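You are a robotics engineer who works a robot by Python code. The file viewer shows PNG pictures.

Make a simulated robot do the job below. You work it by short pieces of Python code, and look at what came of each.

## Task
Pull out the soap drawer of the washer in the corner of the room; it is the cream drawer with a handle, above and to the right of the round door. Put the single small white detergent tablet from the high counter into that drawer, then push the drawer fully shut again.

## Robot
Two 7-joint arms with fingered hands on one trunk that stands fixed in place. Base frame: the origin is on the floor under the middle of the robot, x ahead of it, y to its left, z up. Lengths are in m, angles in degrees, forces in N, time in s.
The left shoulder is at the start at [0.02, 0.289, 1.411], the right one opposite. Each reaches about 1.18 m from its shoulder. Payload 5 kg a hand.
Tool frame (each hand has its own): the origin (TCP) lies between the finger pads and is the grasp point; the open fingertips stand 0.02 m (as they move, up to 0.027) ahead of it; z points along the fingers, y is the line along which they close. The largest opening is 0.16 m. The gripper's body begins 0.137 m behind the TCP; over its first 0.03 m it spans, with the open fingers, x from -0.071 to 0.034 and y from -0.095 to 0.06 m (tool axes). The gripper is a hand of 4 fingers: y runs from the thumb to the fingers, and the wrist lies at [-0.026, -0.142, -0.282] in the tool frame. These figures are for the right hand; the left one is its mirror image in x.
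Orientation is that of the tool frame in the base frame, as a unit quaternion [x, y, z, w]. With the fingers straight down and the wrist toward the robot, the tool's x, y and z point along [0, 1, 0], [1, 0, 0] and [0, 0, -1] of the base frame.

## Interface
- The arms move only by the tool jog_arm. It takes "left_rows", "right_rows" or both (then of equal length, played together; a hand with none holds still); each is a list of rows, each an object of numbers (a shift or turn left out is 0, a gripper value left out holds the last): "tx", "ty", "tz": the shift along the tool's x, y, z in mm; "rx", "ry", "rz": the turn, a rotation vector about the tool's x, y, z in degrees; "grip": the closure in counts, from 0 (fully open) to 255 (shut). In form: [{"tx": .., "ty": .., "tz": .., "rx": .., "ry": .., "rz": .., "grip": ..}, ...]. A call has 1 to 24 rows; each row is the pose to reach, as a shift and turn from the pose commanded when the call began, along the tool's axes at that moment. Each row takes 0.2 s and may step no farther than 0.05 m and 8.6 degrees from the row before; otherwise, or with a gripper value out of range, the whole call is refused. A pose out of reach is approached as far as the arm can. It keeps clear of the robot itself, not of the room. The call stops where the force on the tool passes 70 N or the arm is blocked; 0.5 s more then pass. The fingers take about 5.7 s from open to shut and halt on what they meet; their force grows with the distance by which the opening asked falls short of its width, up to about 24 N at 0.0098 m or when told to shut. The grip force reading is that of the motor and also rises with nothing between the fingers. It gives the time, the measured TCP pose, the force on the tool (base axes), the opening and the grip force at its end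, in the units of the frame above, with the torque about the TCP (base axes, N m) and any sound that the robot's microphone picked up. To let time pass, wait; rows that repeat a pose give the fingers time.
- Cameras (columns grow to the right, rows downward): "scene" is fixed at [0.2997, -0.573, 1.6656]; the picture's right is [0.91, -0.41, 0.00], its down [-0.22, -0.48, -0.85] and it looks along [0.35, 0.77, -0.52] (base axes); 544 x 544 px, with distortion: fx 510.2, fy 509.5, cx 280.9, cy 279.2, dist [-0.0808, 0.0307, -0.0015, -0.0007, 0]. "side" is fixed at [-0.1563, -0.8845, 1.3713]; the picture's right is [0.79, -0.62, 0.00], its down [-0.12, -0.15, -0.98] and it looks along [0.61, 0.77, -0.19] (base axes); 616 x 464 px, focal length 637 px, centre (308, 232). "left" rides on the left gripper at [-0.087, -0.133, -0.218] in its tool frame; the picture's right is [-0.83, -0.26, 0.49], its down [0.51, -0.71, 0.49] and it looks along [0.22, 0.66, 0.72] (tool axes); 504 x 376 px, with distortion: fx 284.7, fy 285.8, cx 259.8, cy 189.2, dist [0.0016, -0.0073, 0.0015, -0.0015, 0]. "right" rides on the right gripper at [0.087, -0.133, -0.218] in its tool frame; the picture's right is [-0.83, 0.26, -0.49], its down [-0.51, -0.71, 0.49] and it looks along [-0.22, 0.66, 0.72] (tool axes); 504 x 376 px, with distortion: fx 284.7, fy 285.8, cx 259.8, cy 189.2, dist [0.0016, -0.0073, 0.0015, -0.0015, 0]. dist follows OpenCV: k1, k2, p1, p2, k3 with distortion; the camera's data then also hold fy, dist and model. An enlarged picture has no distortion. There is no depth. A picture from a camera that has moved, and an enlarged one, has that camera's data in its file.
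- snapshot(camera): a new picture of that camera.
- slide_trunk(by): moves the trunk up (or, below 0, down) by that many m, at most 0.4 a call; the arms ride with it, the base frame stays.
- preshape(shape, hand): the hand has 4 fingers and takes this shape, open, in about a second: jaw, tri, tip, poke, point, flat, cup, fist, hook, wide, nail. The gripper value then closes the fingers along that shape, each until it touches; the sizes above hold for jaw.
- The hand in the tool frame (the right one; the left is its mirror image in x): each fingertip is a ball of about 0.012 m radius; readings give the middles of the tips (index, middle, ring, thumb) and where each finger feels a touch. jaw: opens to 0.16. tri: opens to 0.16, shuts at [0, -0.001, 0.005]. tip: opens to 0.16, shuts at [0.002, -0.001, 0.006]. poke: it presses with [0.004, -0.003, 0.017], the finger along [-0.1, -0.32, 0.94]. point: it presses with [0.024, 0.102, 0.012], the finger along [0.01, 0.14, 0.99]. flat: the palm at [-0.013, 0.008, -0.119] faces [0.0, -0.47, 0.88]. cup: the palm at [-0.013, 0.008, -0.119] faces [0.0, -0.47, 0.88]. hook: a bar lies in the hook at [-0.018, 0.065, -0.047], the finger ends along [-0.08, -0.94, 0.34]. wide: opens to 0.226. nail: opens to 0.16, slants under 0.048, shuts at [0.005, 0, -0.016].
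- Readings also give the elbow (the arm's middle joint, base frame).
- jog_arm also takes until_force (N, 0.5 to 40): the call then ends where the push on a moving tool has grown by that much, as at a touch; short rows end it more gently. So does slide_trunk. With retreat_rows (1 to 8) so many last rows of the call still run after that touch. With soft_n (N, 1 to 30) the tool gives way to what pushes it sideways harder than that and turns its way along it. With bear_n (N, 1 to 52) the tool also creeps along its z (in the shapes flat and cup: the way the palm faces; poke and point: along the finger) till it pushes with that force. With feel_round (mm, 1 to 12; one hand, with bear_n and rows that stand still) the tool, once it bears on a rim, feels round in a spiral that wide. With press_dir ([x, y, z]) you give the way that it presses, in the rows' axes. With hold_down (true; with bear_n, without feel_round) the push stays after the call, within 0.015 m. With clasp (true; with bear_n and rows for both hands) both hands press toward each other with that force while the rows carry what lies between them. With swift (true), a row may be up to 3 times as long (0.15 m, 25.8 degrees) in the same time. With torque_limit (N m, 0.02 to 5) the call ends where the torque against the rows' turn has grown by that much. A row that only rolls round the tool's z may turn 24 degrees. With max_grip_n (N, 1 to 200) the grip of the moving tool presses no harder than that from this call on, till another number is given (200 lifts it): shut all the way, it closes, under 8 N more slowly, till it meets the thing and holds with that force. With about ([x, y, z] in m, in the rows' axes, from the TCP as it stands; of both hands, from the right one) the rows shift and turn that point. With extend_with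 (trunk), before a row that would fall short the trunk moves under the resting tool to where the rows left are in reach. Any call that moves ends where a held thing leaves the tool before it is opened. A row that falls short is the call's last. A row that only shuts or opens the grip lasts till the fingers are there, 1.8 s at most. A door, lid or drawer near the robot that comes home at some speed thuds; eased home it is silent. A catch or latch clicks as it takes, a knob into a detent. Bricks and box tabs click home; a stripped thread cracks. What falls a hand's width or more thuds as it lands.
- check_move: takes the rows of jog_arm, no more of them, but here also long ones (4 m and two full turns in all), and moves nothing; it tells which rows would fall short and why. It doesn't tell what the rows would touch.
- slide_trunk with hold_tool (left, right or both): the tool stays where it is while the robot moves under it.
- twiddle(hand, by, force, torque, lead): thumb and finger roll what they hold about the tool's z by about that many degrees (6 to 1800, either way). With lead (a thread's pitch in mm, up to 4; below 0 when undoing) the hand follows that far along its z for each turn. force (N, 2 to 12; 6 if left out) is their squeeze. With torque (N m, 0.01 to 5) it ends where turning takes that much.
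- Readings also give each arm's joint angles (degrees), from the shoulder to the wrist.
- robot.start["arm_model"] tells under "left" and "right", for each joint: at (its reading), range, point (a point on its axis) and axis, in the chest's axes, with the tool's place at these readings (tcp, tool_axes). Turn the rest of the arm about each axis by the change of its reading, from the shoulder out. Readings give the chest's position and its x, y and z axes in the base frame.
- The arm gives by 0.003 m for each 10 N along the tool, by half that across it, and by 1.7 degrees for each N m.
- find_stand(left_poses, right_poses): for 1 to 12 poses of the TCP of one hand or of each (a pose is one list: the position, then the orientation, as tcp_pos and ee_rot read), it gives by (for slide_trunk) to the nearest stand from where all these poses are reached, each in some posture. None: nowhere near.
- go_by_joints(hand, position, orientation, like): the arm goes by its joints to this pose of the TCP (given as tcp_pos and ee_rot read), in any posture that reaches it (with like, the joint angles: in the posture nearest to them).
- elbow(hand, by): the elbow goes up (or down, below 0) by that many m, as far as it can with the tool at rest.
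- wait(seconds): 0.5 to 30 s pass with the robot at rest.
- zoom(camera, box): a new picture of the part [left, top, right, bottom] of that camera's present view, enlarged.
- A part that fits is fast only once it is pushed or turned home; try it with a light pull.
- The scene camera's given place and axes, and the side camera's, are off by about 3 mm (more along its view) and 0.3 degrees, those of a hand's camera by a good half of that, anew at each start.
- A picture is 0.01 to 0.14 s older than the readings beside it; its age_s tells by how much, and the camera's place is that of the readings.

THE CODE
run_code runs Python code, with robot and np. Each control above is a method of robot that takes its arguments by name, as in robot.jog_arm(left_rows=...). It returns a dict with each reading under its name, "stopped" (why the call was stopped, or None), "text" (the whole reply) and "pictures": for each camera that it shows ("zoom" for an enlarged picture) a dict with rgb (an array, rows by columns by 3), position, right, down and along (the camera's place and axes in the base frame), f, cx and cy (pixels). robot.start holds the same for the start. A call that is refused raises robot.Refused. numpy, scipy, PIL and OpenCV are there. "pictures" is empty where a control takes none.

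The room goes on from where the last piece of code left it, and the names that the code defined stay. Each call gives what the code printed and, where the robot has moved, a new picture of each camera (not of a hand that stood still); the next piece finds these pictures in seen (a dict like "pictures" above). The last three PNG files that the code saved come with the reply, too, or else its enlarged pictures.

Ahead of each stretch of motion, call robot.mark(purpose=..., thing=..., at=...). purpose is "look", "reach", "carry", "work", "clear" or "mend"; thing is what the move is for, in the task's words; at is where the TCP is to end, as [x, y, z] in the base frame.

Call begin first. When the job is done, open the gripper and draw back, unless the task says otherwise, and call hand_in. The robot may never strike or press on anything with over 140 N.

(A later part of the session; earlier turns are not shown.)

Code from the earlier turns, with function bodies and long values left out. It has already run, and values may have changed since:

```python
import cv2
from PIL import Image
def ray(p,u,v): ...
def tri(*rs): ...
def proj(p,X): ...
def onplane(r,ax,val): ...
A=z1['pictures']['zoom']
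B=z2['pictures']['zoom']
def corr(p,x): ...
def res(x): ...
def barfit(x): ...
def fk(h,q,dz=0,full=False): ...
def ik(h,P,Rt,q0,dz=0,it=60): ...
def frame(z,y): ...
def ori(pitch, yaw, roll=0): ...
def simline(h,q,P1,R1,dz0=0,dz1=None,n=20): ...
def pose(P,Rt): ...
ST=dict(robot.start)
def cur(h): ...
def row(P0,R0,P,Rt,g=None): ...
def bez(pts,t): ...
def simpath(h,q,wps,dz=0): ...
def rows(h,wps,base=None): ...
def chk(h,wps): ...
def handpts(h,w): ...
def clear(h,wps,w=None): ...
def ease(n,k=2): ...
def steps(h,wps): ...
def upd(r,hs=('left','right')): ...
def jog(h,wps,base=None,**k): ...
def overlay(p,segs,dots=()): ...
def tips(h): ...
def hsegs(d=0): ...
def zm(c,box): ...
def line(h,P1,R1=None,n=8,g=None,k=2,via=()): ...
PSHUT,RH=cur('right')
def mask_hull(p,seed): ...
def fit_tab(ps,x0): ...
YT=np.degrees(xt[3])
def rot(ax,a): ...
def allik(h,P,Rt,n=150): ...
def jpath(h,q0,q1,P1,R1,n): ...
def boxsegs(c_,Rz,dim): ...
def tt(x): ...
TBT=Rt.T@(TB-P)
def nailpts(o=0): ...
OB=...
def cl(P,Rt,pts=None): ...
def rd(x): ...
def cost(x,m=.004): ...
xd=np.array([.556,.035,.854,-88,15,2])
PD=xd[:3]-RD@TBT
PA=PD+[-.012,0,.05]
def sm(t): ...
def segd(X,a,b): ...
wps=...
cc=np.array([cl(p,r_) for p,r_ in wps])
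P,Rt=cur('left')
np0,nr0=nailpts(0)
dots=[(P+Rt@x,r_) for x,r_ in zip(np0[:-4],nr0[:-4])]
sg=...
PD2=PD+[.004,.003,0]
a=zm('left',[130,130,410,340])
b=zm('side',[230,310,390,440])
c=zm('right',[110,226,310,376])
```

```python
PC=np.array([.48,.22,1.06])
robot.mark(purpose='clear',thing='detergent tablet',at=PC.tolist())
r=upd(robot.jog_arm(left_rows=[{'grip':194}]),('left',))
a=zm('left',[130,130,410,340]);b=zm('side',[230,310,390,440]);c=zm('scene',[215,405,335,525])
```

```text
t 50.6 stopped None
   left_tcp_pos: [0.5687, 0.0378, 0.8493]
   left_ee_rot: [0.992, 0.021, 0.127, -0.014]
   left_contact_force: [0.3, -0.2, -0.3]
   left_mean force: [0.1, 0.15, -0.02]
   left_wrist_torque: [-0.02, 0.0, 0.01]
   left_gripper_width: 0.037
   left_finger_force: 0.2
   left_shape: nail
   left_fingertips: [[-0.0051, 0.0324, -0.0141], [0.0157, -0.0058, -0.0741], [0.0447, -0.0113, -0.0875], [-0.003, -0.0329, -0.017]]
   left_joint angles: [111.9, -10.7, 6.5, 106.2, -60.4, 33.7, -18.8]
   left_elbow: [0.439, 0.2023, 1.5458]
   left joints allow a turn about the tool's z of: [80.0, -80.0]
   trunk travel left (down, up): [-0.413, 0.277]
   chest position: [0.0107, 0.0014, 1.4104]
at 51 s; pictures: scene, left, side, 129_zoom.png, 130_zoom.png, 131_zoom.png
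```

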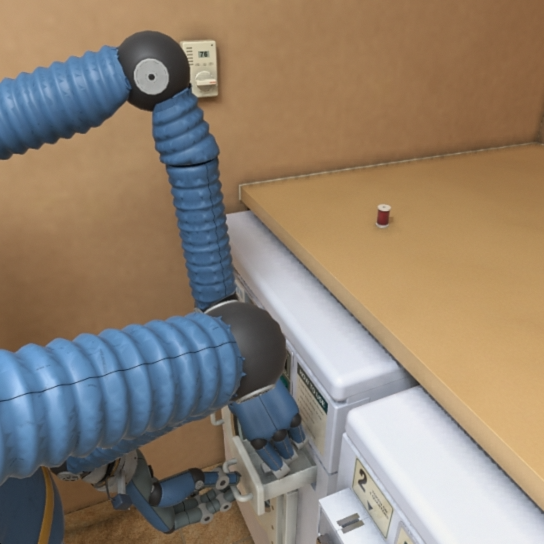

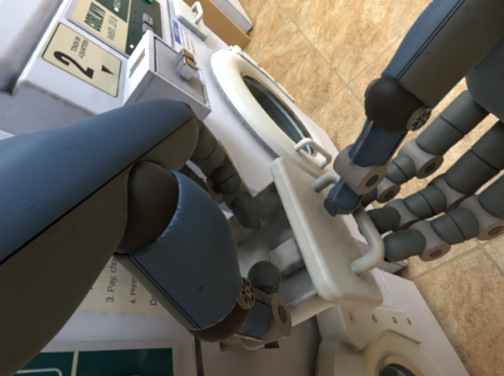

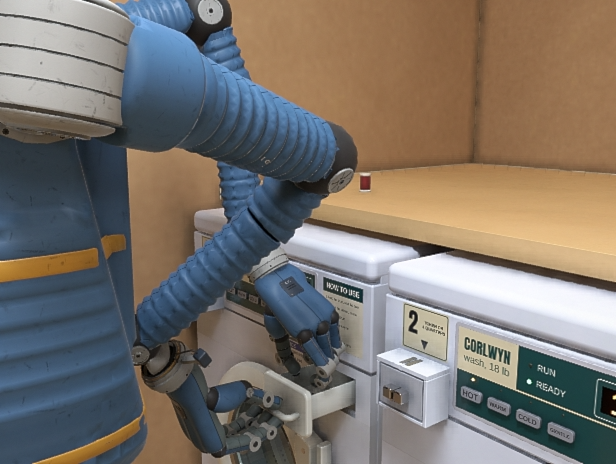

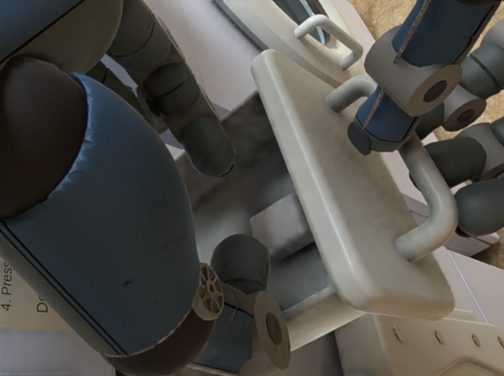

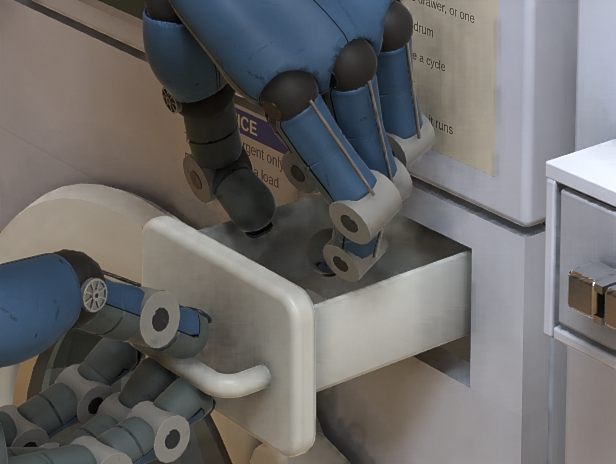

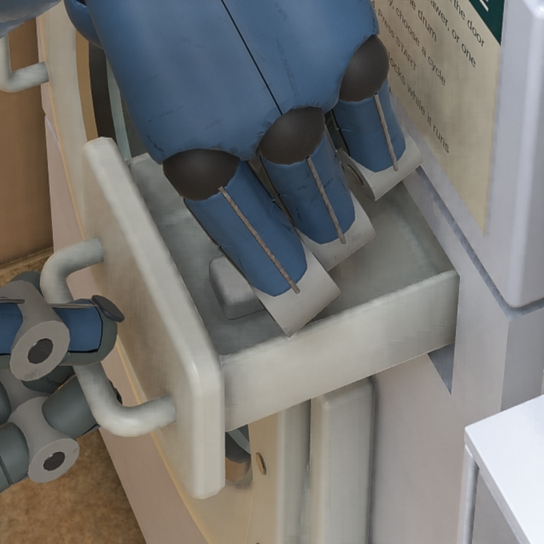

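```python
P,Rt=cur('left')
w=line('left',PC,None,12,via=[P+[-.03,0,.11],[.49,.12,1.04]])
wps=[(p,r_,194-max(0,i-1)*8.5) for i,(p,r_) in enumerate(w)]
cc=np.array([cl(p,r_,nailpts(.007+(194-g)/255*.08)) for p,r_,g in wps]);print(cc.min(1).round(3),steps('left',wps))
qs,e=simpath('left',ST['left_joint angles'],w);print(qs[-1],fk('left',qs[-1],0,True)[2][3:6])
c=chk('left',wps)['text'];print(c)
if c.startswith('every') and cc.min()>.005:
    r=upd(robot.jog_arm(left_rows=rows('left',wps)))
    c=zm('scene',[215,405,335,525])
```

```text
[0.01  0.016 0.02  0.031 0.041 0.052 0.062 0.071 0.078 0.084 0.088 0.089] (np.float64(0.032597226377714915), np.float64(0.0))
[142.4368   6.513   -6.7591 131.4995 -91.4563  36.1688  -6.9712] [array([0.3195, 0.3433, 1.7422]), array([0.3772, 0.3505, 1.6187]), array([0.4283, 0.354 , 1.3426])]
every row is in reach
left fingertips at the last pose, as now bent (base frame): [[0.471, 0.188, 1.071], [0.474, 0.224, 1.136], [0.499, 0.23, 1.156], [0.469, 0.253, 1.076]]
t 53.6 stopped None
   left_tcp_pos: [0.4774, 0.2204, 1.0601]
   left_ee_rot: [0.992, 0.021, 0.128, -0.012]
   left_contact_force: [0.1, -0.2, -0.3]
   left_wrist_torque: [-0.01, 0.06, 0.0]
   left_gripper_width: 0.0891
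   left_finger_force: 0.1
   left_shape: nail
   left_fingertips: [[0.0002, 0.0581, 0.006], [0.0161, -0.0047, -0.0742], [0.0447, -0.0113, -0.0875], [0.0002, -0.0603, 0.0048]]
   left_joint angles: [143.3, 6.5, -6.9, 132.9, -90.3, 36.3, -8.5]
   left_elbow: [0.3124, 0.3441, 1.7487]
   right_tcp_pos: [0.4763, 0.0301, 0.8152]
   right_ee_rot: [0.556, -0.535, 0.44, -0.458]
   right_contact_force: [0.7, -1.0, 2.7]
   right_wrist_torque: [-0.1, 0.02, 0.04]
   right_gripper_width: 0.0081
   right_finger_force: 24.1
   right_shape: jaw
   right_fingertips: [[0.0103, 0.016, 0.0064], [-0.0188, 0.0182, 0.0053], [-0.0491, 0.0143, -0.0005], [-0.0009, -0.015, 0.0039]]
   right_touch: [[0.0098, 0.0075, 0.0069], [-0.0187, 0.0084, 0.0062], [-0.0453, 0.0056, 0.0052], [-0.0011, -0.0037, 0.0058]]
   right_joint angles: [79.3, -14.8, 35.5, 108.9, -150.2, -83.2, -28.3]
   right_elbow: [0.435, -0.1569, 1.3026]
   left joints allow a turn about the tool's z of: [100.0, -30.0]
   trunk travel left (down, up): [-0.413, 0.277]
   chest position: [0.0085, 0.0025, 1.4093]
at 54 s; pictures: scene, left, side, 135_zoom.png
```

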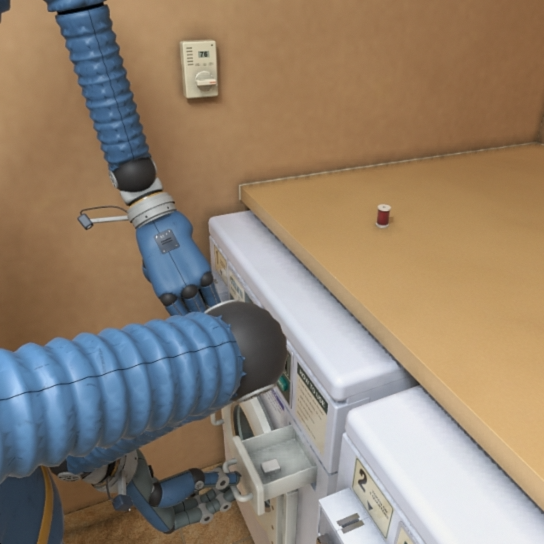

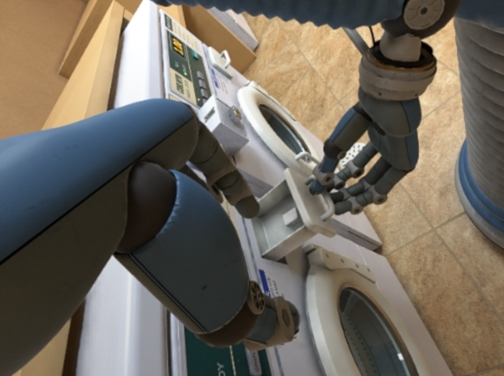

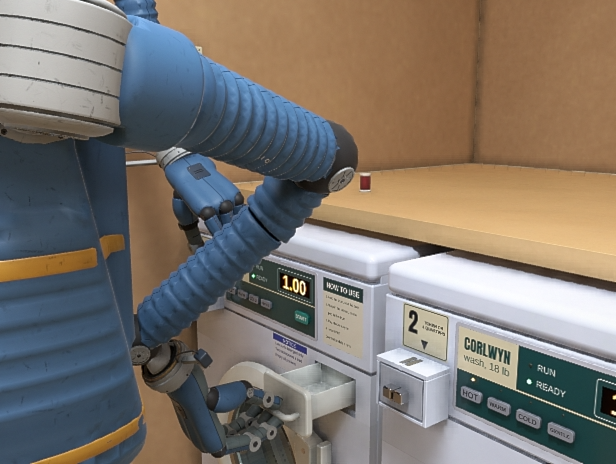

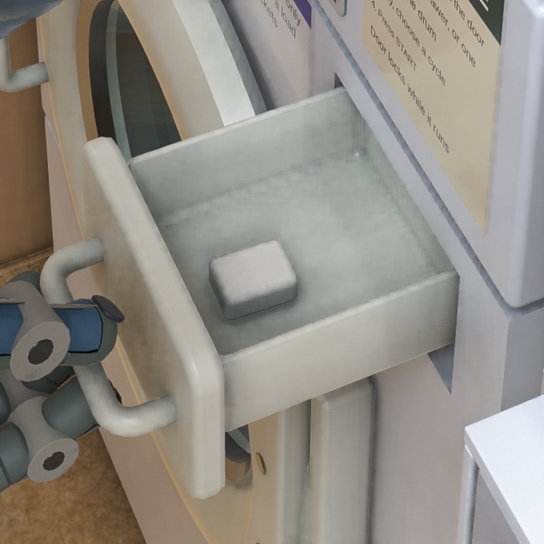

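```python
robot.mark(purpose='work',thing='soap drawer',at=PSHUT.tolist())
r=jog('right',line('right',PSHUT+[.005,0,0],n=24,k=3),until_force=12)
b=zm('side',[280,335,390,445]);c=zm('scene',[240,400,350,510])
Image.fromarray(np.hstack([A['rgb'],b['rgb']])).save('b.png');Image.fromarray(np.hstack([B['rgb'],c['rgb']])).save('c.png')
```

```text
t 59.0 stopped None
   right_tcp_pos: [0.5859, 0.0308, 0.8153]
   right_ee_rot: [0.559, -0.536, 0.438, -0.457]
   right_contact_force: [-5.7, -5.7, 1.7]
   right_wrist_torque: [-0.05, 0.0, 0.14]
   right_gripper_width: 0.0088
   right_finger_force: 23.6
   right_shape: jaw
   right_fingertips: [[0.0107, 0.0173, 0.0067], [-0.0187, 0.0174, 0.0063], [-0.0483, 0.0139, 0.0002], [-0.0001, -0.0155, 0.0047]]
   right_touch: [[0.0122, 0.0078, 0.006], [-0.0189, 0.007, 0.0064], [-0.0443, 0.0057, 0.005], [-0.0003, -0.0041, 0.0054]]
   right_joint angles: [83.9, -10.7, 36.0, 100.4, -149.4, -70.3, -35.7]
   right_elbow: [0.4489, -0.1845, 1.334]
   right joints allow a turn about the tool's z of: [20.0, -90.0]
   trunk travel left (down, up): [-0.413, 0.277]
   chest position: [0.0093, 0.003, 1.4082]
   heard: thud
at 59 s; pictures: scene, right, side, b.png, c.png
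```

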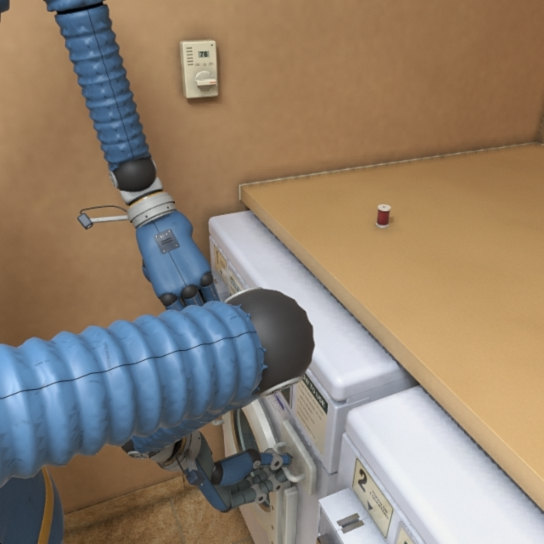

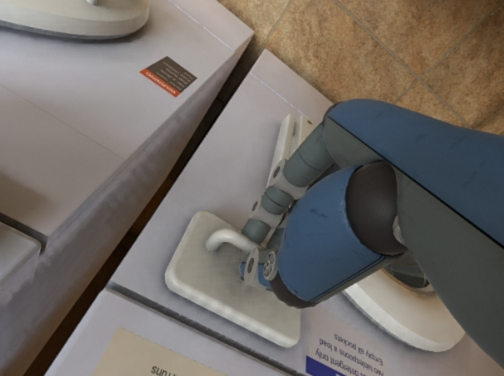

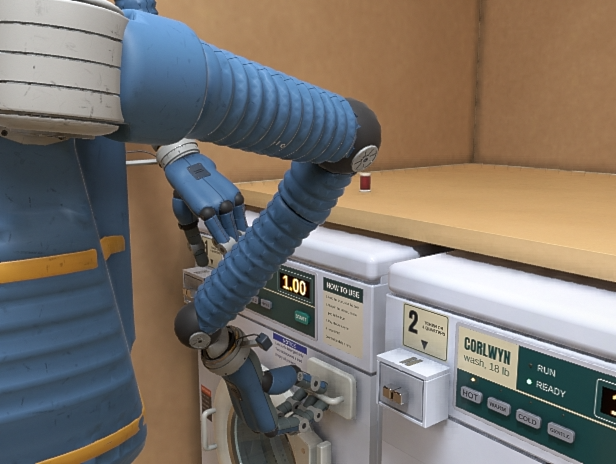

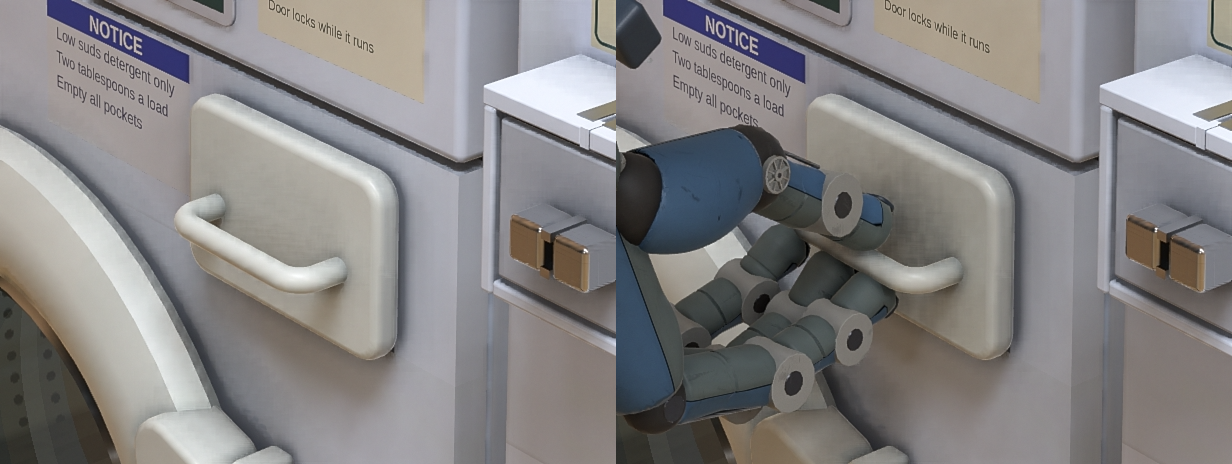

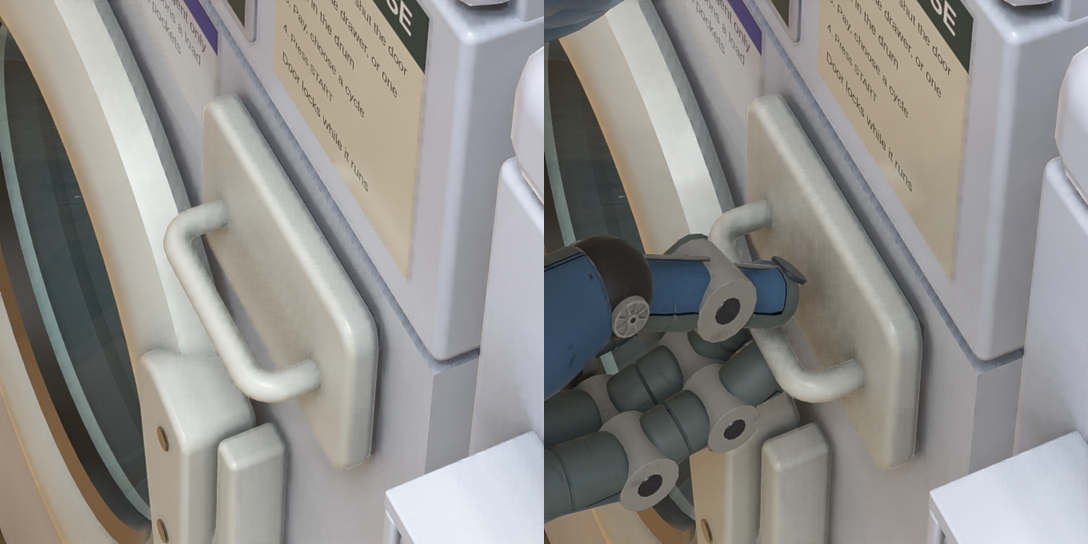

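```python
P,Rt=cur('right');PE=P+[-.12,-.01,.01]
robot.mark(purpose='clear',thing='soap drawer handle',at=PE.tolist())
r=jog('right',[(P-[.002,0,0],Rt,235),(P-[.002,0,0],Rt,208)])
if ST['right_gripper_width']>.022:
    r=jog('right',line('right',PE,None,10,(208,120),via=[P-[.06,0,0]]))
b=zm('side',[280,335,390,445]);c=zm('scene',[240,400,350,510])
Image.fromarray(np.hstack([A['rgb'],b['rgb']])).save('b.png');Image.fromarray(np.hstack([B['rgb'],c['rgb']])).save('c.png')
g=lambda p,s:cv2.cvtColor(p['rgb'],cv2.COLOR_RGB2GRAY).astype(np.float32)[s]
print(cv2.phaseCorrelate(g(A,np.s_[180:305,165:360]),g(b,np.s_[180:305,165:360])))
Image.fromarray(robot.snapshot(camera='left')['pictures']['left']['rgb']).resize((1008,752)).save('a.png')
```

```text
t 60.3 stopped None
   right_tcp_pos: [0.5883, 0.0324, 0.8146]
   right_ee_rot: [0.557, -0.536, 0.438, -0.46]
   right_contact_force: [0.4, -0.3, 0.1]
   right_wrist_torque: [0.0, -0.03, 0.0]
   right_gripper_width: 0.0293
   right_finger_force: 0.1
   right_shape: jaw
   right_fingertips: [[0.0106, 0.0254, 0.0066], [-0.02, 0.0263, 0.0065], [-0.0481, 0.0279, 0.0014], [-0.001, -0.0282, 0.0049]]
   right_joint angles: [83.9, -10.7, 36.1, 100.1, -149.4, -70.3, -35.5]
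   right_elbow: [0.4489, -0.1845, 1.334]
   right joints allow a turn about the tool's z of: [20.0, -90.0]
   trunk travel left (down, up): [-0.413, 0.277]
   chest position: [0.0091, 0.0024, 1.4103]
t 62.8 stopped None
   right_tcp_pos: [0.4651, 0.0213, 0.8251]
   right_ee_rot: [0.557, -0.535, 0.438, -0.46]
   right_contact_force: [-0.4, -0.7, -0.4]
   right_wrist_torque: [0.05, -0.04, 0.02]
   right_gripper_width: 0.0823
   right_finger_force: 0.0
   right_shape: jaw
   right_fingertips: [[0.0098, 0.0538, 0.006], [-0.021, 0.0539, 0.0062], [-0.0481, 0.0545, 0.0015], [0.0003, -0.0562, 0.0044]]
   right_joint angles: [80.1, -14.1, 35.7, 111.9, -150.5, -84.9, -27.2]
   right_elbow: [0.4373, -0.1593, 1.3101]
   right joints allow a turn about the tool's z of: [20.0, -60.0]
   trunk travel left (down, up): [-0.413, 0.277]
   chest position: [0.0085, 0.0038, 1.4105]
((-0.03007915850112397, 0.429577791546464), 0.9523737440490723)
at 63 s; pictures: scene, right, side, b.png, c.png, a.png
```

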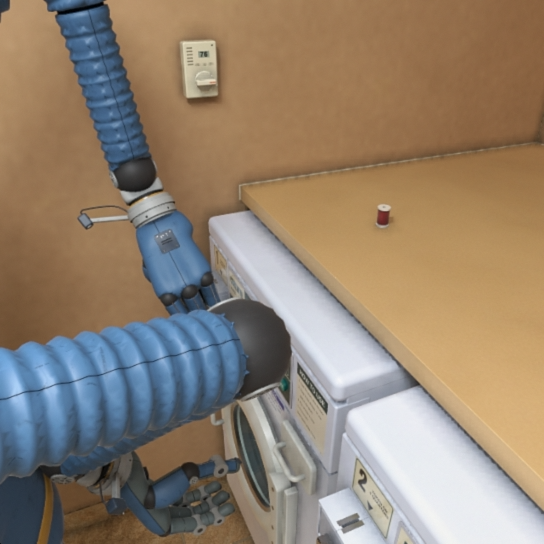

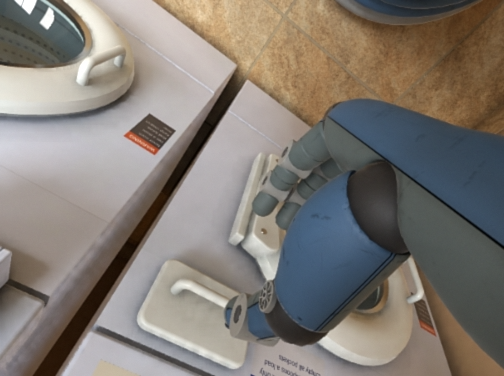

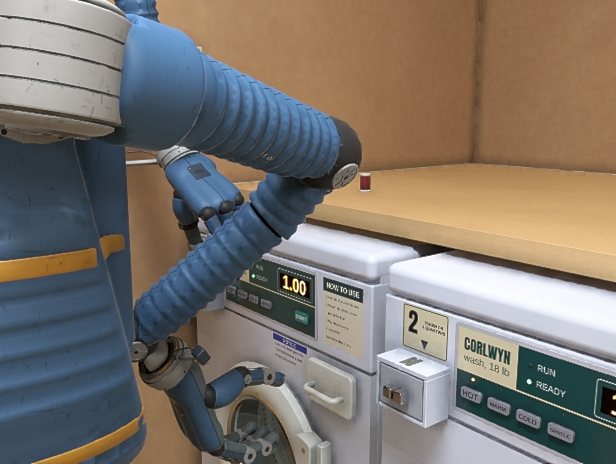

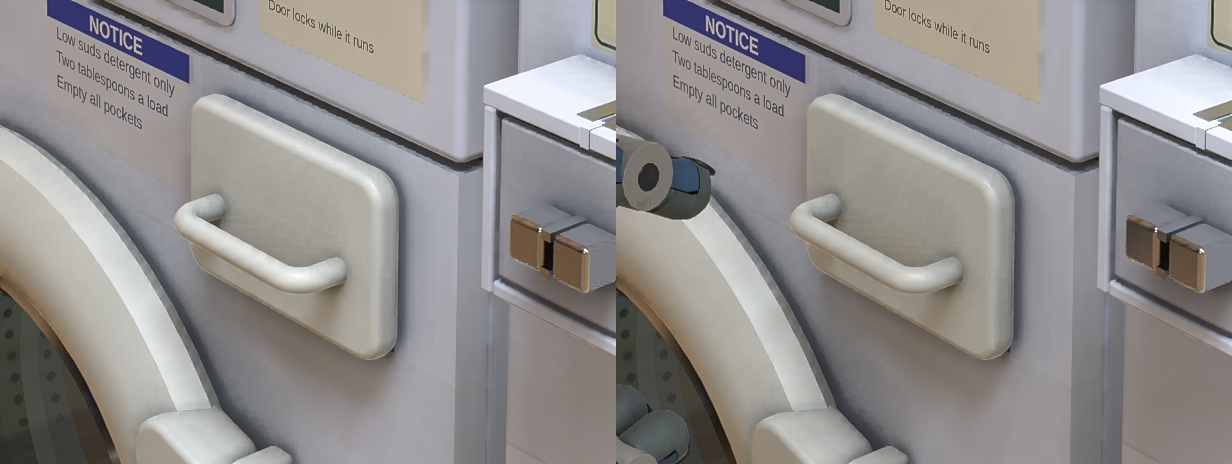

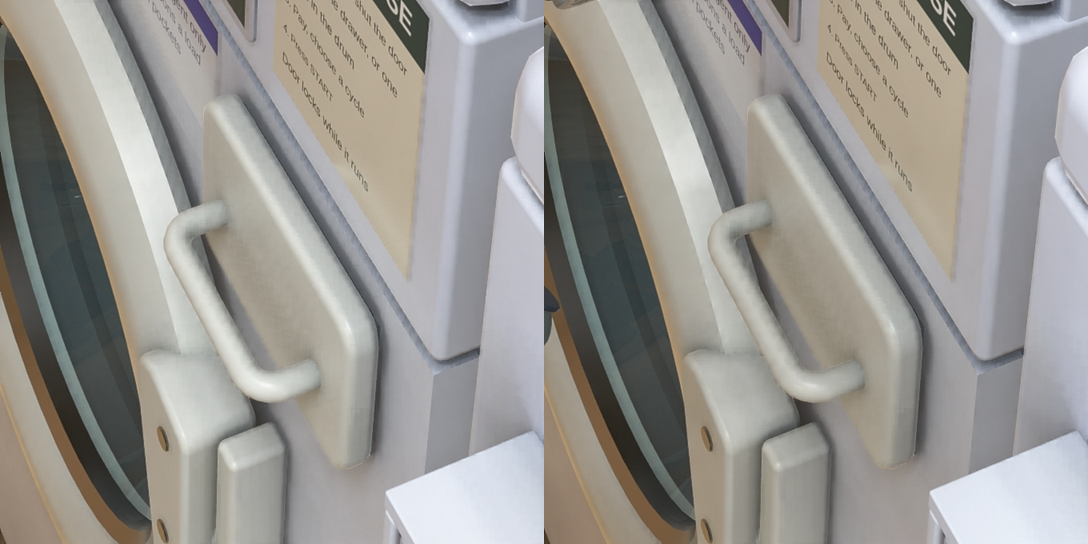

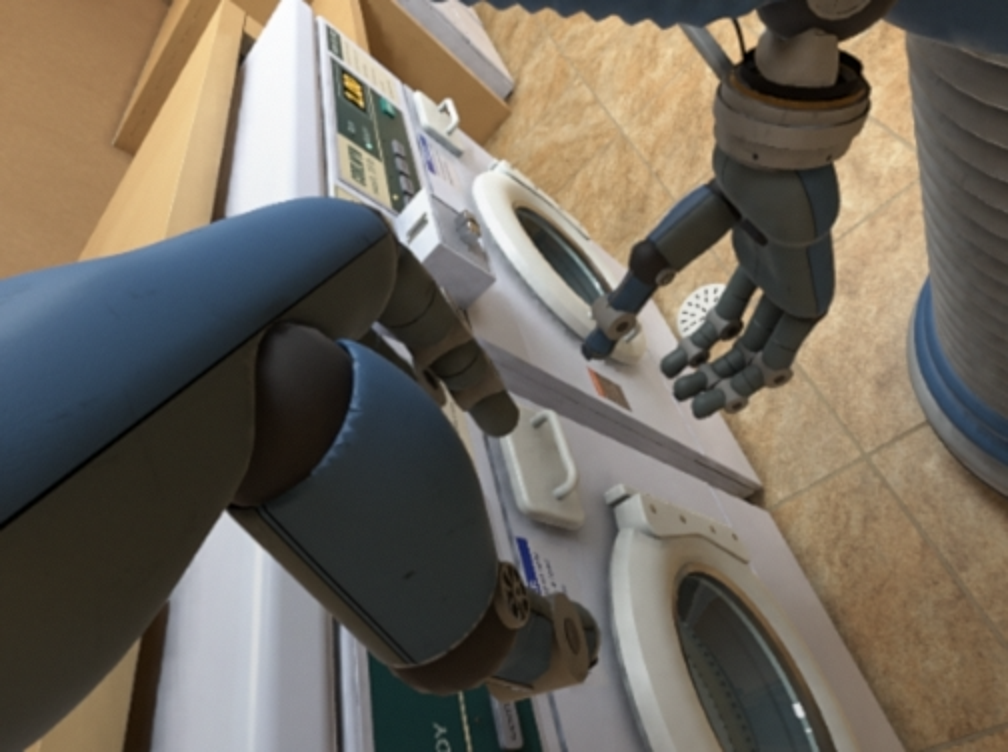

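Request:
hand_in()

```text
Handed in.
```

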